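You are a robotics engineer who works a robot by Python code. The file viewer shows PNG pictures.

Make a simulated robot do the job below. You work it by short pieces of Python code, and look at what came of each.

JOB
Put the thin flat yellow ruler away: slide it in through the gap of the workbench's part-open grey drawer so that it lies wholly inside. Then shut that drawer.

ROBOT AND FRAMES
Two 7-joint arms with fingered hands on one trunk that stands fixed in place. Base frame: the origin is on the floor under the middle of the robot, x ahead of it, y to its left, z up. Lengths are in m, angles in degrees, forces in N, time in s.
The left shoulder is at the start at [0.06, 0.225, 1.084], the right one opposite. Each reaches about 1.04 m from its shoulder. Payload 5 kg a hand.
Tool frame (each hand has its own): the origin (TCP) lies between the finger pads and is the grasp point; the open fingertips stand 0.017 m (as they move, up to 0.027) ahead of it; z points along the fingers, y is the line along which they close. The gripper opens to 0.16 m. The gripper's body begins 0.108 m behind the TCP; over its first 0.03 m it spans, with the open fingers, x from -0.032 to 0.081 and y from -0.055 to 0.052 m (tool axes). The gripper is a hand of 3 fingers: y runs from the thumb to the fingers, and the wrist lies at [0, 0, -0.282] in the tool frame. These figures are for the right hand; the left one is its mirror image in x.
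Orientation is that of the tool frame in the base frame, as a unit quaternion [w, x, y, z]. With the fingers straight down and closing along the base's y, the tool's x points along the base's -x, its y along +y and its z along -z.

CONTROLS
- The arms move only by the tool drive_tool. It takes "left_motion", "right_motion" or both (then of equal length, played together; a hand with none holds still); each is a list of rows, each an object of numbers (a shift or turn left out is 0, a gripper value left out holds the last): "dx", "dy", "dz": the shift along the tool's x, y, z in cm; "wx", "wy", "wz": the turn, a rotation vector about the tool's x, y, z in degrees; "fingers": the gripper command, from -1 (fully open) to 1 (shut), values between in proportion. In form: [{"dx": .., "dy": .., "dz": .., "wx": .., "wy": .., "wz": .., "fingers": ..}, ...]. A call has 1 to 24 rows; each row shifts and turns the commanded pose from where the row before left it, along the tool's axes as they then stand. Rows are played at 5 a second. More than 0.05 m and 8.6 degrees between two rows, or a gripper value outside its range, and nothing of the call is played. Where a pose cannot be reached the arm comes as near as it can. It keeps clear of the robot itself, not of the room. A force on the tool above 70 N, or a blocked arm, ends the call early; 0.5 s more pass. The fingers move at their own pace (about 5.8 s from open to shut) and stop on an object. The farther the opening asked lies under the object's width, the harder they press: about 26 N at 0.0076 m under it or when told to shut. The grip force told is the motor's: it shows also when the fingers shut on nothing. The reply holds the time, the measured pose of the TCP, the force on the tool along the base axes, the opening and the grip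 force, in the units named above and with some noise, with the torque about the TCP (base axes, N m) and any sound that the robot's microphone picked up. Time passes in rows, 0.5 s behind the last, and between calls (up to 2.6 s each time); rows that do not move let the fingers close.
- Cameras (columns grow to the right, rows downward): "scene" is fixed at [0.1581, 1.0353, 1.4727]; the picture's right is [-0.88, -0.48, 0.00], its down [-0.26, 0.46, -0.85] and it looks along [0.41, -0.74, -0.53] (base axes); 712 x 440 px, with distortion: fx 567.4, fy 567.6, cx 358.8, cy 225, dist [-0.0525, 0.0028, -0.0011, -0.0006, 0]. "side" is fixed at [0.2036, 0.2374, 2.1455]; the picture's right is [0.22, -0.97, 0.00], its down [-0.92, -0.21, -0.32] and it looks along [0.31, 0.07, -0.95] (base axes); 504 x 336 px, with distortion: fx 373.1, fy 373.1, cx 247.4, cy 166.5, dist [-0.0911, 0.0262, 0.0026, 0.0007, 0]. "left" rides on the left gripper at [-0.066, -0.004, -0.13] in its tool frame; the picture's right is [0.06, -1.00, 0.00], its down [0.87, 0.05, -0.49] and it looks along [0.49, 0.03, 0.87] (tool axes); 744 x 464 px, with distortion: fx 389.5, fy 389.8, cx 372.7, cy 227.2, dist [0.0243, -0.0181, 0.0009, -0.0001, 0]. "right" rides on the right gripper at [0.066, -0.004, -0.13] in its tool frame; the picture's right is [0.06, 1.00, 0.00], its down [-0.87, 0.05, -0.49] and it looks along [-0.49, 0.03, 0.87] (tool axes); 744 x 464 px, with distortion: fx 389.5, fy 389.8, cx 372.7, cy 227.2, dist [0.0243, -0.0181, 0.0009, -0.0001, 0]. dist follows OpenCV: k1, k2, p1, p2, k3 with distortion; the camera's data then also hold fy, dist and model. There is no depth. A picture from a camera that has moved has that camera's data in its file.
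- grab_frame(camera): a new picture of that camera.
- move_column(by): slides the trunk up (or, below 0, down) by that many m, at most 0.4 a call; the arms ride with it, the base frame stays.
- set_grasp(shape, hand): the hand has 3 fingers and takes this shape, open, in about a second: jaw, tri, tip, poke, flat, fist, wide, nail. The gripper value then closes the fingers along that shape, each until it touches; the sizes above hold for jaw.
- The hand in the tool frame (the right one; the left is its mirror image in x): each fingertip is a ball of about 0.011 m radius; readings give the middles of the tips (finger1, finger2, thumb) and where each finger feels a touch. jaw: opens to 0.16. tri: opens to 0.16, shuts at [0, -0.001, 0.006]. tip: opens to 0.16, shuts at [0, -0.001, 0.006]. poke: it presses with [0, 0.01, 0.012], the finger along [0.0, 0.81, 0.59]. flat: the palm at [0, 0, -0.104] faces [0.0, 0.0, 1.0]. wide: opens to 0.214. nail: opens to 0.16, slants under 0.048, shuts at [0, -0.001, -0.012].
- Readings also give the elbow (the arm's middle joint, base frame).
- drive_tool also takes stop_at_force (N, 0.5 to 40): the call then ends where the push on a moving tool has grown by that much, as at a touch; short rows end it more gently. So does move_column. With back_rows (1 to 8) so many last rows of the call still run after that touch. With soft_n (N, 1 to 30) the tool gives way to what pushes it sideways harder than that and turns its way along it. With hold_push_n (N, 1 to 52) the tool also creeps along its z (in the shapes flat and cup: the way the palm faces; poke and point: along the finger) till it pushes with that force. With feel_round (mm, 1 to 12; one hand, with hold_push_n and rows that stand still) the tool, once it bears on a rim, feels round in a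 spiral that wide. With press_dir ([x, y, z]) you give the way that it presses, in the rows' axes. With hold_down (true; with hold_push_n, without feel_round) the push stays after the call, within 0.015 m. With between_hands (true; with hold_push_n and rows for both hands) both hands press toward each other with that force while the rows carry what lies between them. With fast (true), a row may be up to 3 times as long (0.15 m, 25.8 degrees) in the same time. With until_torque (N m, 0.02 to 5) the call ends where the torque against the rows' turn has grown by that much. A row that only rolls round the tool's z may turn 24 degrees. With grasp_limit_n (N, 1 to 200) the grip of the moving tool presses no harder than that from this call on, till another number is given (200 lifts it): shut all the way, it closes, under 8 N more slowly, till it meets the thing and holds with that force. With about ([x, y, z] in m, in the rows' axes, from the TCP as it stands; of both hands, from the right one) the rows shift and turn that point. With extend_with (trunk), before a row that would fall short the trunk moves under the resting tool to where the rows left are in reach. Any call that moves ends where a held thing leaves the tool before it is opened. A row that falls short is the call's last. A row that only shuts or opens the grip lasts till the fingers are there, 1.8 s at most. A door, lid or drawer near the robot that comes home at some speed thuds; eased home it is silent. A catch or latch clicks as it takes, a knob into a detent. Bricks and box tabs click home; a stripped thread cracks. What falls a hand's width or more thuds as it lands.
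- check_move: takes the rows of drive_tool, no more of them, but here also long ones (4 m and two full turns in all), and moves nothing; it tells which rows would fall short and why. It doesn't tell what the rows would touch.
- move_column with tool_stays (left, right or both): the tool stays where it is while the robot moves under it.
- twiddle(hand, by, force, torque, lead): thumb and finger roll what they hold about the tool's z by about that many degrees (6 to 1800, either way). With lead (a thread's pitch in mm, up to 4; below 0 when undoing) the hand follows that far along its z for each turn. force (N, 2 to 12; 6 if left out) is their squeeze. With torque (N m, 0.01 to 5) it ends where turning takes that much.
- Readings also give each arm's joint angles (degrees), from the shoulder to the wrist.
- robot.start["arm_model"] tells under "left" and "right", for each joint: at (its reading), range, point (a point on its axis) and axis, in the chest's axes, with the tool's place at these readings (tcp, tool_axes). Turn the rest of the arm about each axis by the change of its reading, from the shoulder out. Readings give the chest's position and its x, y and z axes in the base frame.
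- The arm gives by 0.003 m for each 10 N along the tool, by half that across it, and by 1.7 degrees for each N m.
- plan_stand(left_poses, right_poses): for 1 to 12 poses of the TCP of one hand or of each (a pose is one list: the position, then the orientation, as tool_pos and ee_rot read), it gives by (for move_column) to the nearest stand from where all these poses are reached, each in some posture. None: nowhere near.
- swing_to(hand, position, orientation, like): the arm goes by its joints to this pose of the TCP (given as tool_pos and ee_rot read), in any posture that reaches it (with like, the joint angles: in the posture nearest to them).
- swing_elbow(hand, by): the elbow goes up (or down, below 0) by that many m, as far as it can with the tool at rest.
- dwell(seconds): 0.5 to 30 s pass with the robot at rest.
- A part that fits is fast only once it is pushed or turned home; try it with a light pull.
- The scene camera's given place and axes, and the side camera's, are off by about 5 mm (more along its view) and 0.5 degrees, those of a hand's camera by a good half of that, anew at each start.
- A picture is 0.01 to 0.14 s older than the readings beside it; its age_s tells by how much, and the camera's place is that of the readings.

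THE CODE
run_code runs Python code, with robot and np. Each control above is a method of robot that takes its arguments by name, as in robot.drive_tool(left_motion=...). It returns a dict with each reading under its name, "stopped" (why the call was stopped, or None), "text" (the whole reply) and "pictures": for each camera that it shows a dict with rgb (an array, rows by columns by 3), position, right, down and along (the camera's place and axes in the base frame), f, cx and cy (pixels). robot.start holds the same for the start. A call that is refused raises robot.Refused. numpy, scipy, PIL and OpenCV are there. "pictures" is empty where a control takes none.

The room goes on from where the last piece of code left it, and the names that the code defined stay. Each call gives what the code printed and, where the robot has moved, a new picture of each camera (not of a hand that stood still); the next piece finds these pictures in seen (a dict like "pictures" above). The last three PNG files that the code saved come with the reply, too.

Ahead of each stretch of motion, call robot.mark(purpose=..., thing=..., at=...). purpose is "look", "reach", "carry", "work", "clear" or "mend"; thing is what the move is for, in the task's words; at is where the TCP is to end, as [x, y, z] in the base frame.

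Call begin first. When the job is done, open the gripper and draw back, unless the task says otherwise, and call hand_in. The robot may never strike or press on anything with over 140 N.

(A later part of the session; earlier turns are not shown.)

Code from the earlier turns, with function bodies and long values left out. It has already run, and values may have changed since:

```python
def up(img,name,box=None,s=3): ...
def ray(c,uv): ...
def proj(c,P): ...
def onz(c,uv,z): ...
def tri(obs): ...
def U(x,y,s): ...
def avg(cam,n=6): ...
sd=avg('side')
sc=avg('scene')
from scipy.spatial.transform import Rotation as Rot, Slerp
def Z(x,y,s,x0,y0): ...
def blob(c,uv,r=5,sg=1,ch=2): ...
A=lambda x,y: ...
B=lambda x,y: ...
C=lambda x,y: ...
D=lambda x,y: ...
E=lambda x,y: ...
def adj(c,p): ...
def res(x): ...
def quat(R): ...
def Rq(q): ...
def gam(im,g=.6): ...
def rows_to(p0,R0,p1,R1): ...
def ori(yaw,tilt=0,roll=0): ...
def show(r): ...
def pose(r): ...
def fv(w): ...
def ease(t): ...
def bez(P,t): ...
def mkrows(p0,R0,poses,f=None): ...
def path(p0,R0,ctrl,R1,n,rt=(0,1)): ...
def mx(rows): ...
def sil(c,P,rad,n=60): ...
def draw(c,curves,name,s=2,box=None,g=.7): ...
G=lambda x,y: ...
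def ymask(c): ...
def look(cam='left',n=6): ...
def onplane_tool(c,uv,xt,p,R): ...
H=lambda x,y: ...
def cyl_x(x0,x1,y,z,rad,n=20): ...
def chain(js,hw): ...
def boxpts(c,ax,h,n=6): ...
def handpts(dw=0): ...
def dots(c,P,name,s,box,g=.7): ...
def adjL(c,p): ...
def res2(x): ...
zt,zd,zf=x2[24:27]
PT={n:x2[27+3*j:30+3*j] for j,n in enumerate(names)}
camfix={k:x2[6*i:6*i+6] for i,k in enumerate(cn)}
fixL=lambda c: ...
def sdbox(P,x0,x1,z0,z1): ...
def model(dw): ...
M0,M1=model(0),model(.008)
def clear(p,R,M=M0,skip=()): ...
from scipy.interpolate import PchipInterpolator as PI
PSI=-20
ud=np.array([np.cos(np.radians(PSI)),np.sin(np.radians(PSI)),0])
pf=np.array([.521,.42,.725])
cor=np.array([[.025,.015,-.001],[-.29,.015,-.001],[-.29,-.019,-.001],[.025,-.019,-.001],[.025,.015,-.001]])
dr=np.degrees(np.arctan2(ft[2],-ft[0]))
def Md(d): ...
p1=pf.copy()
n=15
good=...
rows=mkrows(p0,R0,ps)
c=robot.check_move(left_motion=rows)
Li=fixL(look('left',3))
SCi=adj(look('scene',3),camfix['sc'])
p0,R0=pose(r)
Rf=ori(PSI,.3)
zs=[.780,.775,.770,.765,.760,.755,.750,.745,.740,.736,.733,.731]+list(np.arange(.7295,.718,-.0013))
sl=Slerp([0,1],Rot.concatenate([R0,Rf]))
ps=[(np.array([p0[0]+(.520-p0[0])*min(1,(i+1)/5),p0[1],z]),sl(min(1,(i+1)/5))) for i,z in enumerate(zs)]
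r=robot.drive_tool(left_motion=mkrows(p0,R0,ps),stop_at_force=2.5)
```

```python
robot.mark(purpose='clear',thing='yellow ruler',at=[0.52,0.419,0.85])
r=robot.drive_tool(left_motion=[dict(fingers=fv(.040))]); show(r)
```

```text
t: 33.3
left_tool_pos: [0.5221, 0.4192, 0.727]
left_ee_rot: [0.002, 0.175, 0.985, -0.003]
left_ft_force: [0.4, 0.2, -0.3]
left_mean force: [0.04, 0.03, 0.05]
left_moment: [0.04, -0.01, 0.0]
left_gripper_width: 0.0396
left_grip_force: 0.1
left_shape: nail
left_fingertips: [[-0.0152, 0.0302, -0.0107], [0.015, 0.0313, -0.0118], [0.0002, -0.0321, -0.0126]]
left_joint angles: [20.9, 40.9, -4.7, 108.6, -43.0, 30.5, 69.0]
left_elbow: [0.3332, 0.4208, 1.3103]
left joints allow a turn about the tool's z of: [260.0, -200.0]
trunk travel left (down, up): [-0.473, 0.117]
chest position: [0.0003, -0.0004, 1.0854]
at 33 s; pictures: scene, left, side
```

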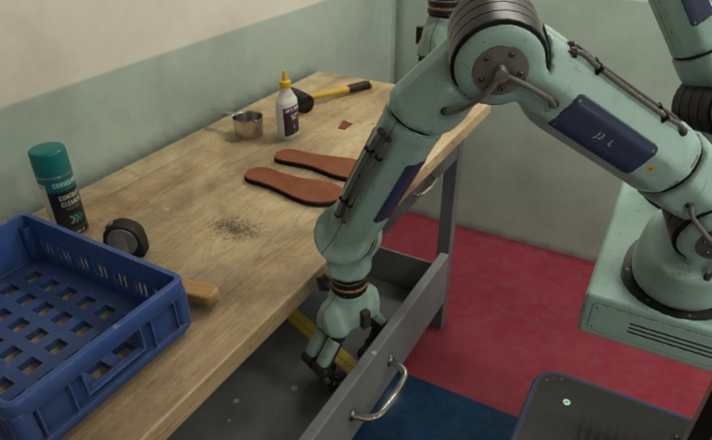

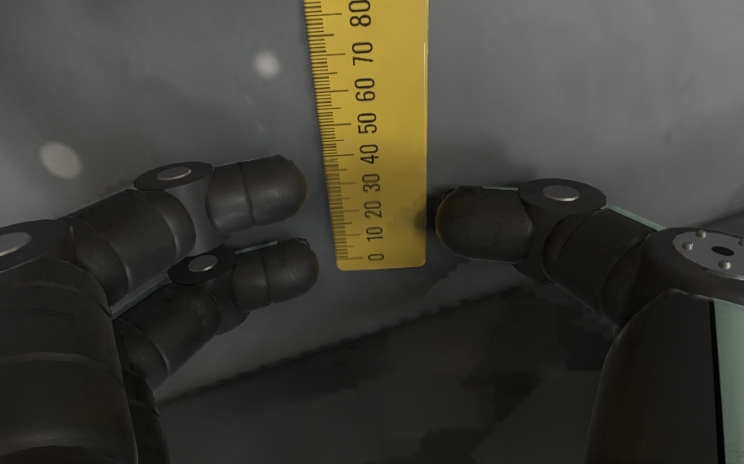

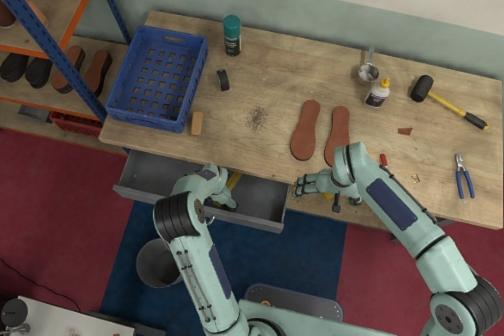

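```python
def Rpush(lean): return Rot.from_euler('y',-lean,degrees=True)*ori(-90)
cp=np.array([0,.076,-.0365]); hp=np.array([.401,.481,.777])
def clear2(p,R,dx=0):
    out={}
    for nm,b in dict(bench=(.611,1.3,.839,.879),front=(.445+dx,.468+dx,.70,.837),handle=(.401+dx,.446+dx,.771,.783)).items():
        d={k:sdbox(p+R.apply(P),*b).min() for k,P in M1.items() if k!='ruler'}; k=min(d,key=d.get); out[nm]=(k,round(float(d[k]),3))
    return out
for lean in(12,20,25,30):
    R=Rpush(lean); print(lean,hp-R.apply(cp),clear2(hp-R.apply(cp)+[.225,0,0],R,.225),clear2(hp-R.apply(cp)+[.245,0,0],R,.245)['bench'])
p0,R0=pose(r)
Ra=Rpush(15); pa=hp-Ra.apply(cp)-[.02,0,0]
n=24; sl=Slerp([0,1],Rot.concatenate([R0,Ra])); ps=[]
X=PI([0,3,7,10,14,18,21,24],[p0[0],.521,.519,.503,.42,.325,.305,pa[0]])
Zz=PI([0,1,3,7,10,13,16,19,22,23,24],[p0[2],.731,.752,.825,.866,.876,.866,.83,.776,pa[2]+.005,pa[2]])
for i in range(1,n+1):
    s=ease(float(np.clip((i-7)/16,0,1)))
    ps.append((np.array([X(i),p0[1]+(pa[1]-p0[1])*s,Zz(i)]),sl(s)))
for q,Rr in ps: print(q,clear2(q,Rr))
rows=mkrows(p0,R0,ps); print(mx(rows))
print(robot.check_move(left_motion=rows)['text'])
Rb=Rpush(27); pb=hp-Rb.apply(cp)+[.235,0,0]
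print(robot.check_move(left_motion=mkrows(p0,R0,ps[1::2]+path(pa,Ra,[pb],Rb,10)))['text'])
```

```text
12 [0.3342 0.481  0.7255] {'bench': ('f', 0.008), 'front': ('f', 0.039), 'handle': ('f', -0.001)} ('f', -0.004)
20 [0.3421 0.481  0.7167] {'bench': ('f', 0.015), 'front': ('f', 0.042), 'handle': ('f', -0.0)} ('f', 0.002)
25 [0.3475 0.481  0.7118] {'bench': ('f', 0.02), 'front': ('f', 0.044), 'handle': ('f', 0.0)} ('f', 0.008)
30 [0.3534 0.481  0.7074] {'bench': ('f', 0.024), 'front': ('f', 0.043), 'handle': ('f', -0.0)} ('f', 0.014)
[0.5218 0.4192 0.731 ] {'bench': ('cam', 0.006), 'front': ('palm', 0.001), 'handle': ('t', 0.031)}
[0.5214 0.4192 0.7396] {'bench': ('cam', 0.008), 'front': ('t', 0.008), 'handle': ('t', 0.032)}
[0.521  0.4192 0.752 ] {'bench': ('cam', 0.014), 'front': ('t', 0.007), 'handle': ('t', 0.033)}
[0.5206 0.4192 0.7678] {'bench': ('cam', 0.022), 'front': ('t', 0.007), 'handle': ('t', 0.036)}
[0.5203 0.4192 0.7872] {'bench': ('f', 0.035), 'front': ('t', 0.008), 'handle': ('t', 0.041)}
[0.5198 0.4192 0.8073] {'bench': ('f', 0.035), 'front': ('t', 0.011), 'handle': ('t', 0.052)}
[0.519  0.4192 0.825 ] {'bench': ('f', 0.036), 'front': ('t', 0.013), 'handle': ('t', 0.062)}
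[0.5163 0.4199 0.8413] {'bench': ('f', 0.041), 'front': ('t', 0.019), 'handle': ('t', 0.073)}
[0.5106 0.4219 0.8564] {'bench': ('f', 0.047), 'front': ('t', 0.024), 'handle': ('t', 0.082)}
[0.503  0.4249 0.866 ] {'bench': ('f', 0.054), 'front': ('t', 0.03), 'handle': ('t', 0.087)}
[0.4895 0.4289 0.871 ] {'bench': ('f', 0.065), 'front': ('t', 0.033), 'handle': ('t', 0.088)}
[0.4684 0.4335 0.8746] {'bench': ('f', 0.084), 'front': ('t', 0.037), 'handle': ('t', 0.09)}
[0.4439 0.4388 0.876 ] {'bench': ('f', 0.105), 'front': ('t', 0.04), 'handle': ('t', 0.091)}
[0.42   0.4443 0.8746] {'bench': ('f', 0.126), 'front': ('f', 0.043), 'handle': ('t', 0.09)}
[0.3946 0.4501 0.8709] {'bench': ('f', 0.149), 'front': ('f', 0.041), 'handle': ('t', 0.089)}
[0.3665 0.4559 0.866 ] {'bench': ('f', 0.175), 'front': ('f', 0.051), 'handle': ('f', 0.09)}
[0.3414 0.4614 0.8575] {'bench': ('f', 0.198), 'front': ('f', 0.059), 'handle': ('f', 0.085)}
[0.325  0.4667 0.8446] {'bench': ('f', 0.213), 'front': ('f', 0.065), 'handle': ('f', 0.08)}
[0.3153 0.4713 0.83  ] {'bench': ('f', 0.222), 'front': ('f', 0.069), 'handle': ('f', 0.074)}
[0.3079 0.4753 0.8159] {'bench': ('f', 0.231), 'front': ('f', 0.075), 'handle': ('f', 0.068)}
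[0.305  0.4783 0.7995] {'bench': ('f', 0.236), 'front': ('f', 0.076), 'handle': ('f', 0.058)}
[0.306  0.4803 0.776 ] {'bench': ('f', 0.236), 'front': ('f', 0.072), 'handle': ('f', 0.043)}
[0.3098 0.481  0.7271] {'bench': ('f', 0.236), 'front': ('f', 0.067), 'handle': ('f', 0.027)}
[0.317  0.481  0.7221] {'bench': ('f', 0.229), 'front': ('f', 0.06), 'handle': ('f', 0.019)}
(np.float64(4.907245511161263), np.float64(6.646054272112505))
every row is in reach
left fingertips at the last pose, as now bent (base frame): [[0.343, 0.465, 0.741], [0.343, 0.495, 0.742], [0.282, 0.481, 0.727]]
every row is in reach
left fingertips at the last pose, as now bent (base frame): [[0.607, 0.465, 0.735], [0.606, 0.495, 0.736], [0.55, 0.48, 0.708]]
at 33 s; pictures: scene, side
```

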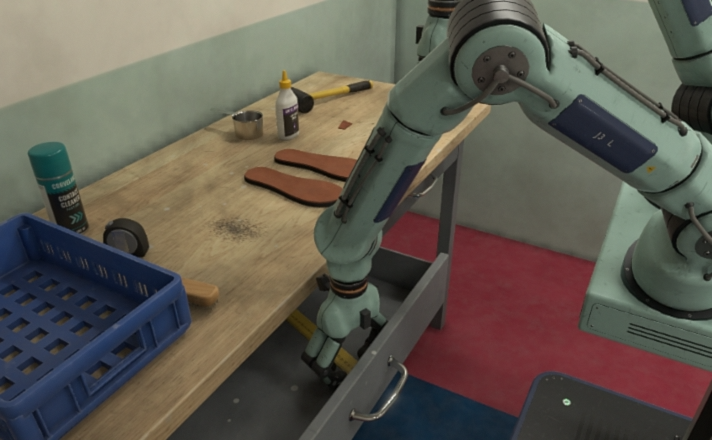

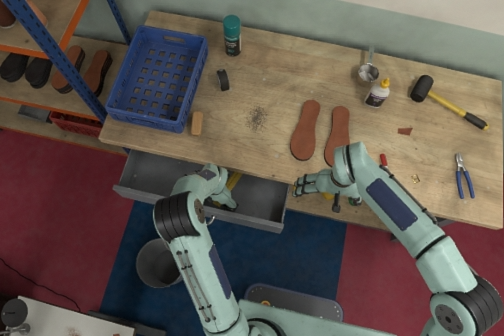

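```python
cp=np.array([0,.078,-.041]); pa=hp-Ra.apply(cp)-[.018,0,0]
X=PI([0,3,7,10,13,16,19,22,24],[p0[0],.521,.519,.485,.41,.345,.319,pa[0],pa[0]])
Zz=PI([0,1,3,7,9,11,14,17,20,23,24],[p0[2],.731,.752,.83,.862,.872,.866,.832,.772,pa[2]+.005,pa[2]])
ps=[]
for i in range(1,25):
    s=ease(float(np.clip((i-7)/16,0,1)))
    ps.append((np.array([X(i),p0[1]+(pa[1]-p0[1])*s,Zz(i)]),sl(s)))
cl=[min(v_[1] for v_ in clear2(q,Rr).values()) for q,Rr in ps]; print(cl)
rows=mkrows(p0,R0,ps); print(mx(rows))
c=robot.check_move(left_motion=rows); print(c['text'])
if min(cl[8:])>.015 and 'every row' in c['text']:
    robot.mark(purpose='reach',thing='grey drawer',at=[float(a) for a in pa])
    r=robot.drive_tool(left_motion=rows); show(r)
```

```text
[0.001, 0.008, 0.007, 0.007, 0.008, 0.011, 0.015, 0.021, 0.026, 0.032, 0.035, 0.037, 0.036, 0.039, 0.046, 0.048, 0.05, 0.055, 0.041, 0.027, 0.021, 0.019, 0.017, 0.016]
(np.float64(2.7893116541079626), np.float64(6.646054272112505))
every row is in reach
left fingertips at the last pose, as now bent (base frame): [[0.344, 0.465, 0.736], [0.344, 0.495, 0.737], [0.283, 0.48, 0.722]]
t: 38.9
left_tool_pos: [0.3167, 0.48, 0.7175]
left_ee_rot: [0.092, 0.702, 0.7, 0.095]
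left_ft_force: [0.7, 0.5, 0.1]
left_moment: [0.0, -0.02, -0.01]
left_gripper_width: 0.0396
left_grip_force: 0.0
left_shape: nail
left_fingertips: [[-0.0152, 0.0302, -0.0107], [0.0149, 0.03, -0.0123], [0.0002, -0.0321, -0.0126]]
left_joint angles: [17.0, 37.2, -45.2, 141.0, -48.9, -34.0, 15.9]
left_elbow: [0.3048, 0.4232, 1.3331]
left joints allow a turn about the tool's z of: [290.0, -290.0]
trunk travel left (down, up): [-0.473, 0.117]
chest position: [0.0003, -0.0003, 1.0854]
at 39 s; pictures: scene, left, side
```

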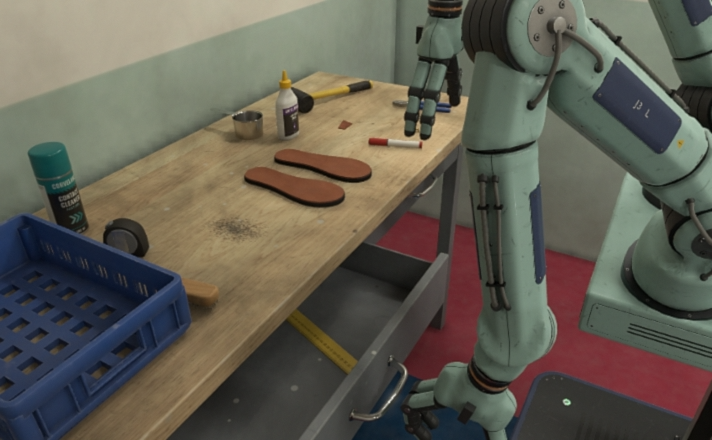

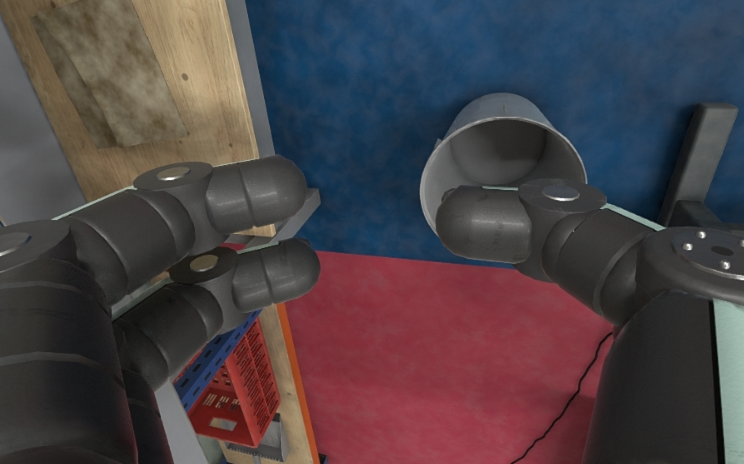

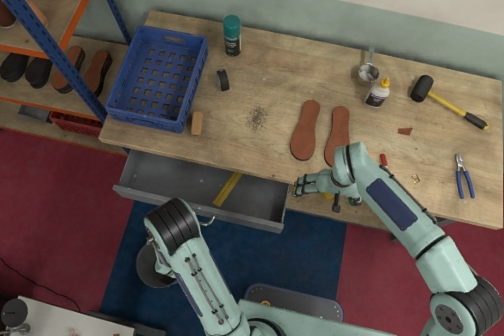

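```python
SCk=adj(look('scene',3),camfix['sc']); SDk=adj(look('side',3),camfix['sd'])
rw=np.array([.522,.4192,.727])+ori(-20.1).apply(cor)
draw(SCk,[proj(SCk,rw)],'a.png',s=5,box=(260,280,460,440))
p0,R0=pose(r); c0=p0+R0.apply(cp)
xs=PI([0,1,3,5,7,16,19,21],[c0[0],c0[0]+.003,.396,.407,.428,.545,.574,.581])
ps=[]
for i in range(1,22):
    xx=float(xs(i)); Rr=Rpush(15+15*np.clip((xx-.40)/.181,0,1))
    ps.append((np.array([xx,hp[1],hp[2]])-Rr.apply(cp),Rr))
rows=mkrows(p0,R0,ps); print(mx(rows))
c=robot.check_move(left_motion=rows); print(c['text'])
if 'every row' in c['text']:
    robot.mark(purpose='work',thing='grey drawer',at=[float(a) for a in ps[-1][0]+[.045,0,0]])
    r=robot.drive_tool(left_motion=rows); show(r)
```

```text
(np.float64(1.5345173854289431), np.float64(1.1554405106428944))
every row is in reach
left fingertips at the last pose, as now bent (base frame): [[0.556, 0.467, 0.727], [0.555, 0.497, 0.728], [0.5, 0.482, 0.698]]
t: 43.5
left_tool_pos: [0.5344, 0.4817, 0.702]
left_ee_rot: [0.184, 0.682, 0.683, 0.185]
left_ft_force: [-3.0, -1.2, -0.4]
left_moment: [0.11, -0.21, -0.1]
left_gripper_width: 0.0394
left_grip_force: 0.1
left_shape: nail
left_fingertips: [[-0.0143, 0.0299, -0.0111], [0.0149, 0.0302, -0.0116], [0.0002, -0.0321, -0.0126]]
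left_touch: [[-0.0144, 0.0769, -0.042], -, -]
left_joint angles: [14.7, 46.1, -32.6, 120.9, -40.2, -35.6, 26.0]
left_elbow: [0.3545, 0.404, 1.2899]
left joints allow a turn about the tool's z of: [170.0, -290.0]
trunk travel left (down, up): [-0.473, 0.117]
chest position: [0.0003, -0.0005, 1.0855]
at 43 s; pictures: scene, left, side, a.png
```

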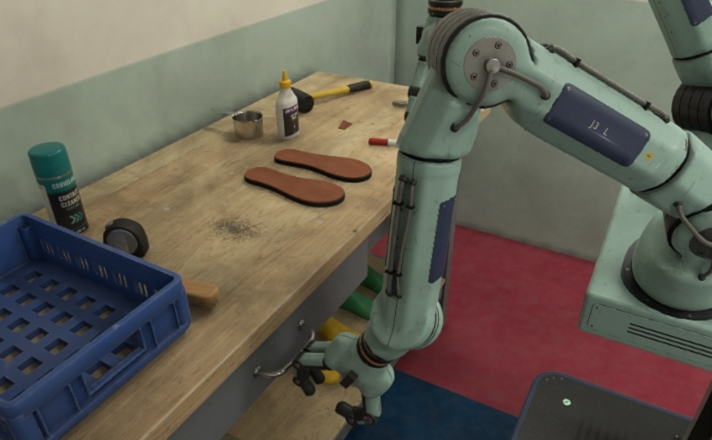

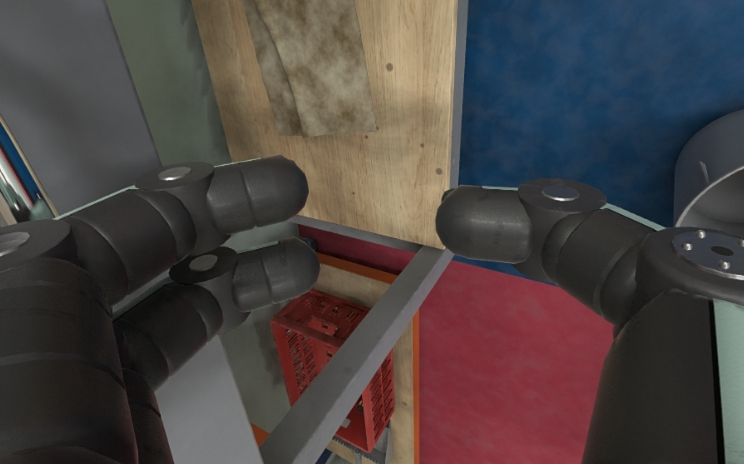

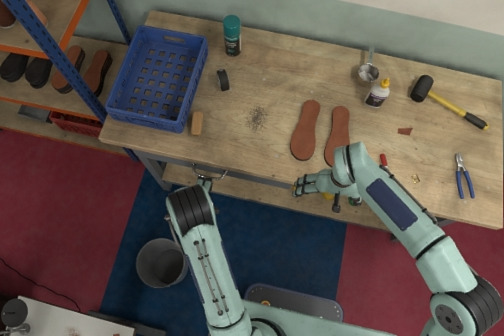

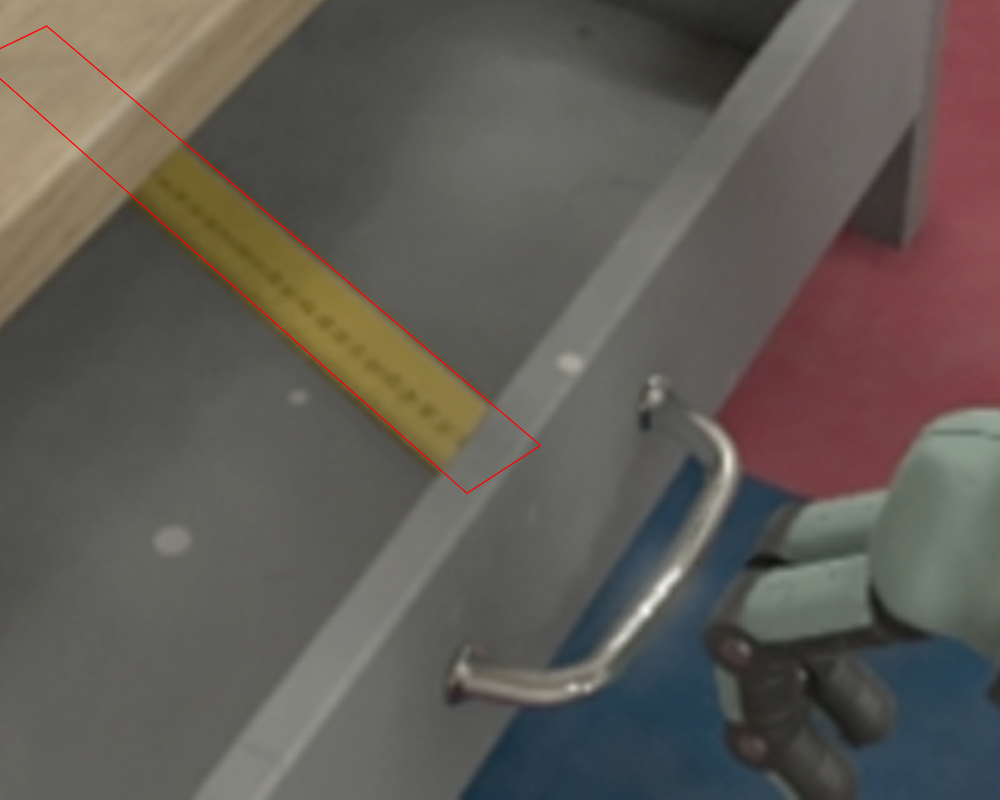

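```python
p0,R0=pose(r)
st=np.cumsum([.004]*7+[.003]*2+[.002]*14)
rows=mkrows(p0,R0,[(p0+[d,0,0],R0) for d in st]); print(st[-1],clear2(p0+[st[-1],0,0],R0,.18+st[-1]))
robot.mark(purpose='work',thing='grey drawer',at=[0.58,0.482,0.702])
r=robot.drive_tool(left_motion=rows,stop_at_force=10); show(r)
```

```text
0.06200000000000003 {'bench': ('f', 0.02), 'front': ('f', 0.042), 'handle': ('f', -0.001)}
t: 47.2
left_tool_pos: [0.5761, 0.4826, 0.7027]
left_ee_rot: [0.184, 0.683, 0.682, 0.187]
left_ft_force: [-4.4, -0.5, -0.2]
left_moment: [0.09, -0.33, -0.09]
left_gripper_width: 0.0391
left_grip_force: 0.0
left_shape: nail
left_fingertips: [[-0.0148, 0.0298, -0.0119], [0.0156, 0.0305, -0.0129], [0.0002, -0.0321, -0.0126]]
left_touch: [[-0.0144, 0.0773, -0.0419], [0.0137, 0.0769, -0.0415], -]
left_joint angles: [14.8, 47.2, -29.4, 114.9, -44.0, -29.9, 28.9]
left_elbow: [0.3614, 0.4018, 1.2808]
left joints allow a turn about the tool's z of: [170.0, -290.0]
trunk travel left (down, up): [-0.473, 0.117]
chest position: [0.0002, -0.0004, 1.0855]
heard: click
stopped in row 16 (left hand): the force on the tool changed by as much as was asked; the commanded pose now lies on the row's line, as far along as the tool got
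at 47 s; pictures: scene, left, side
```

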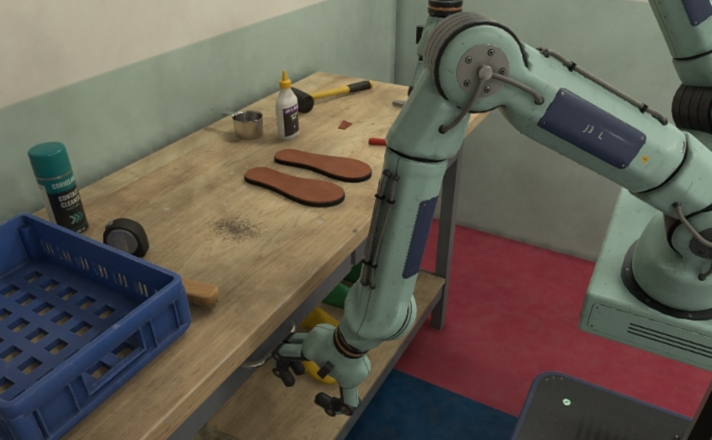

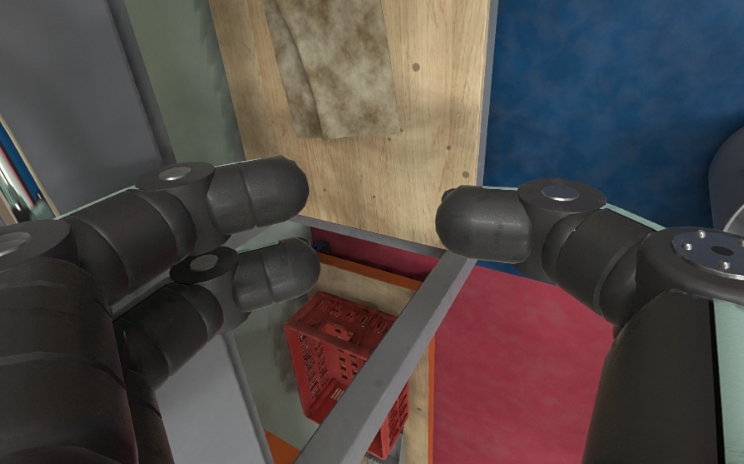

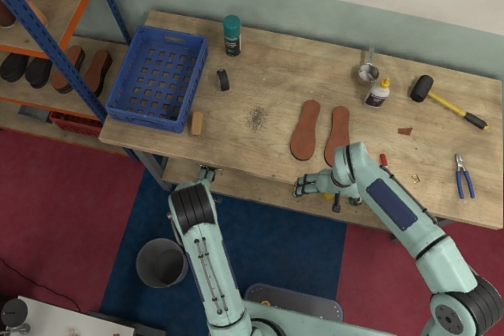

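```python
p0,R0=pose(r)
pz=np.array([.41,.49,.78]); ps=path(p0,R0,[p0+[-.10,0,0],pz],Rpush(20),18)
rows=mkrows(p0,R0,ps)
for q in rows[3:]: q['fingers']=-1
rows.append(dict(fingers=-1))
c=robot.check_move(left_motion=rows); print(c['text'])
if 'every row' in c['text']:
    robot.mark(purpose='clear',thing='grey drawer',at=[float(a) for a in pz])
    r=robot.drive_tool(left_motion=rows); show(r)
SCz=look('scene',4); SDz=look('side',4); RTz=look('right',3)
up(gam(SCz['rgb'],.6),'a.png',s=2)
up(np.vstack([SDz['rgb'][:240],np.clip(np.abs(SDz['rgb'].astype(int)-sd['rgb'])*3,0,255).astype(np.uint8)[:240]]),'b.png',s=2)
up(gam(RTz['rgb'],.8),'c.png',s=2)
```

```text
every row is in reach
left fingertips at the last pose, as now bent (base frame): [[0.435, 0.474, 0.803], [0.435, 0.504, 0.802], [0.377, 0.489, 0.783]]
t: 51.4
left_tool_pos: [0.4114, 0.4896, 0.7811]
left_ee_rot: [0.123, 0.695, 0.698, 0.12]
left_ft_force: [-0.6, -0.3, -0.9]
left_moment: [0.01, 0.03, 0.02]
left_gripper_width: 0.159
left_grip_force: 0.1
left_shape: nail
left_fingertips: [[-0.0152, 0.0909, 0.0059], [0.0158, 0.0895, 0.0064], [0.0002, -0.0924, 0.0051]]
left_joint angles: [18.4, 24.8, -31.7, 133.5, -71.9, -15.7, 34.9]
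left_elbow: [0.2409, 0.4229, 1.3861]
left joints allow a turn about the tool's z of: [250.0, -300.0]
trunk travel left (down, up): [-0.473, 0.117]
chest position: [0.0003, -0.0003, 1.0853]
at 51 s; pictures: scene, left, side, a.png, b.png, c.png
```

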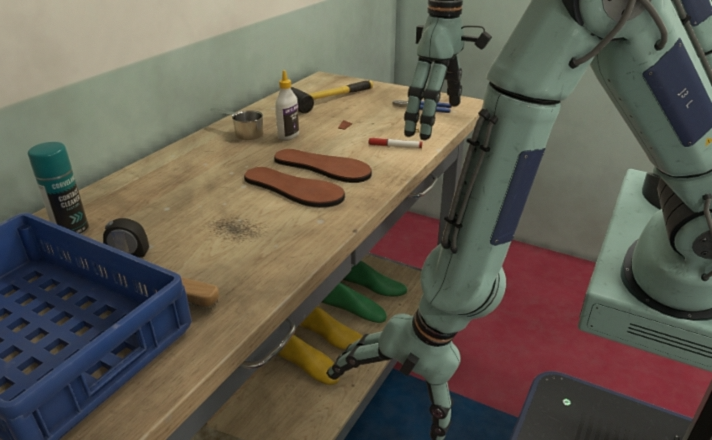

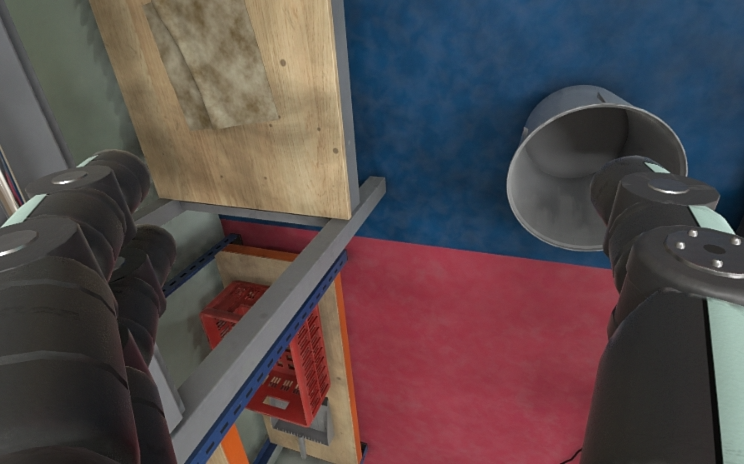

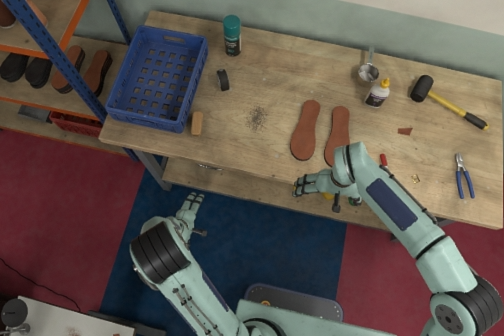

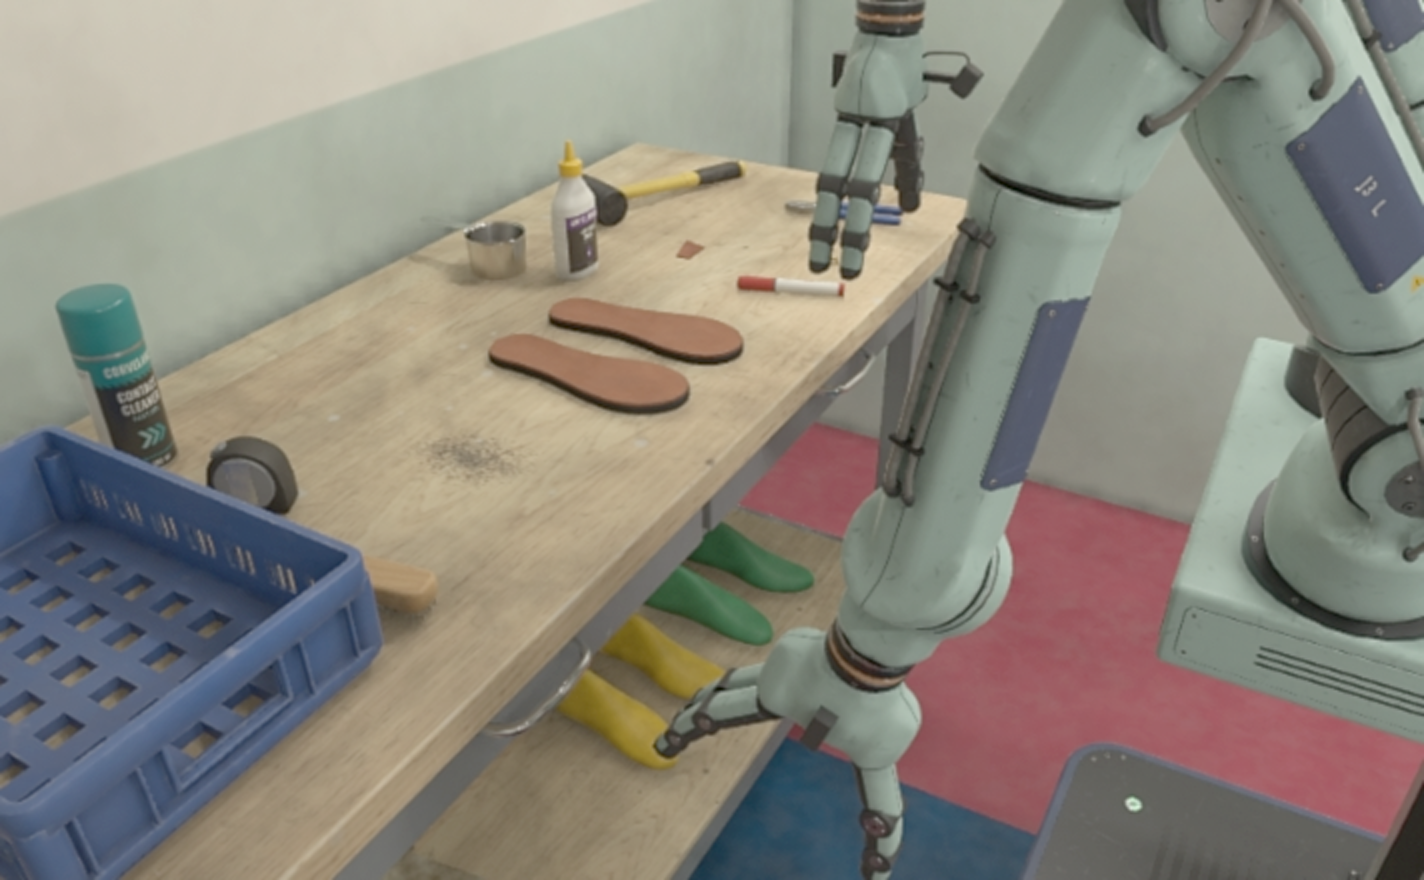

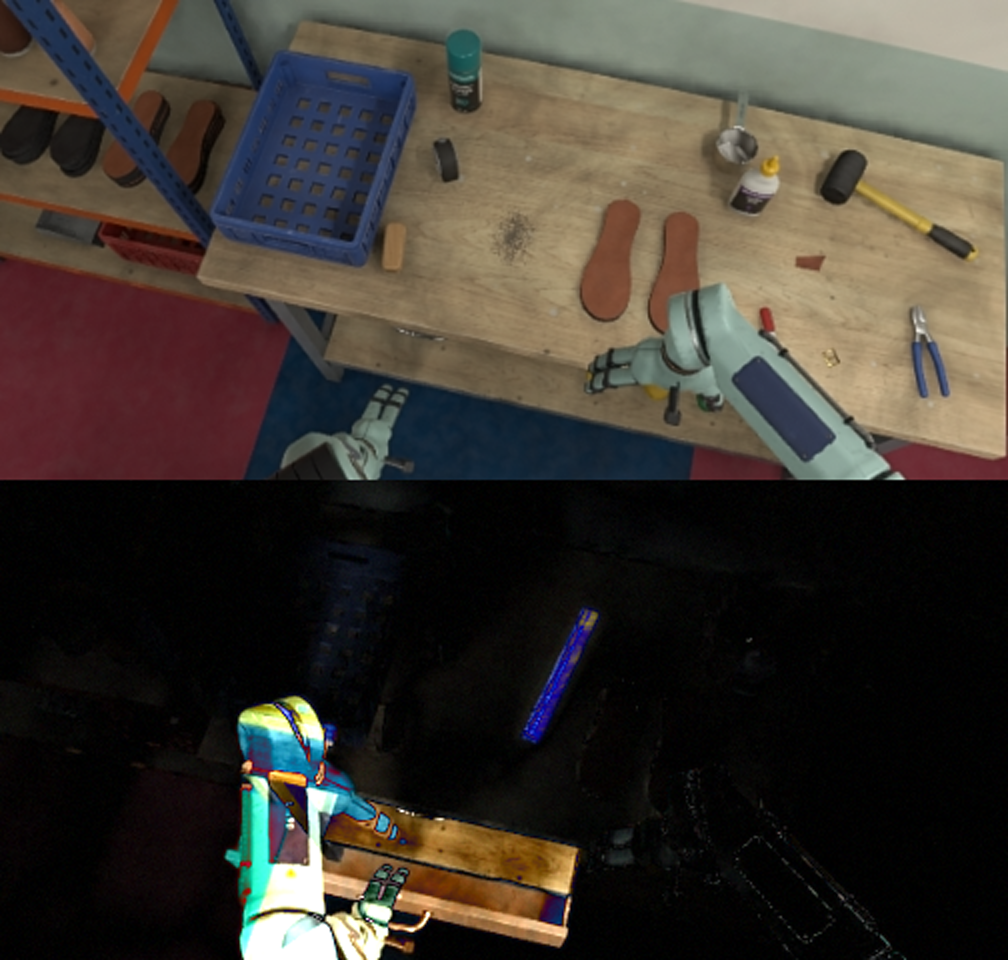

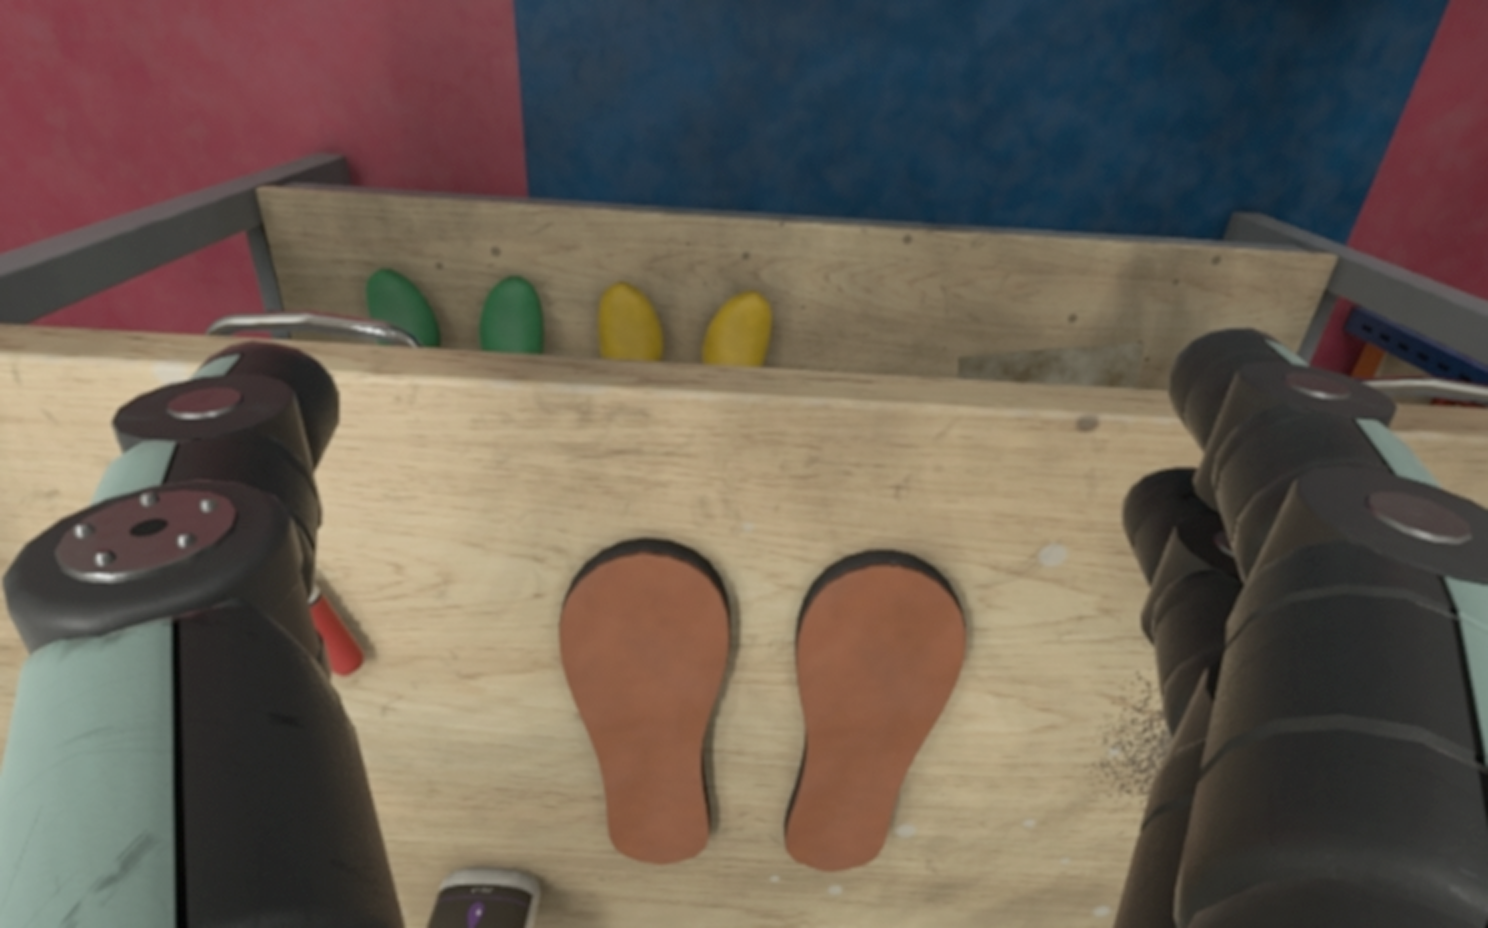

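Request:
hand_in()

```text
Handed in.
```

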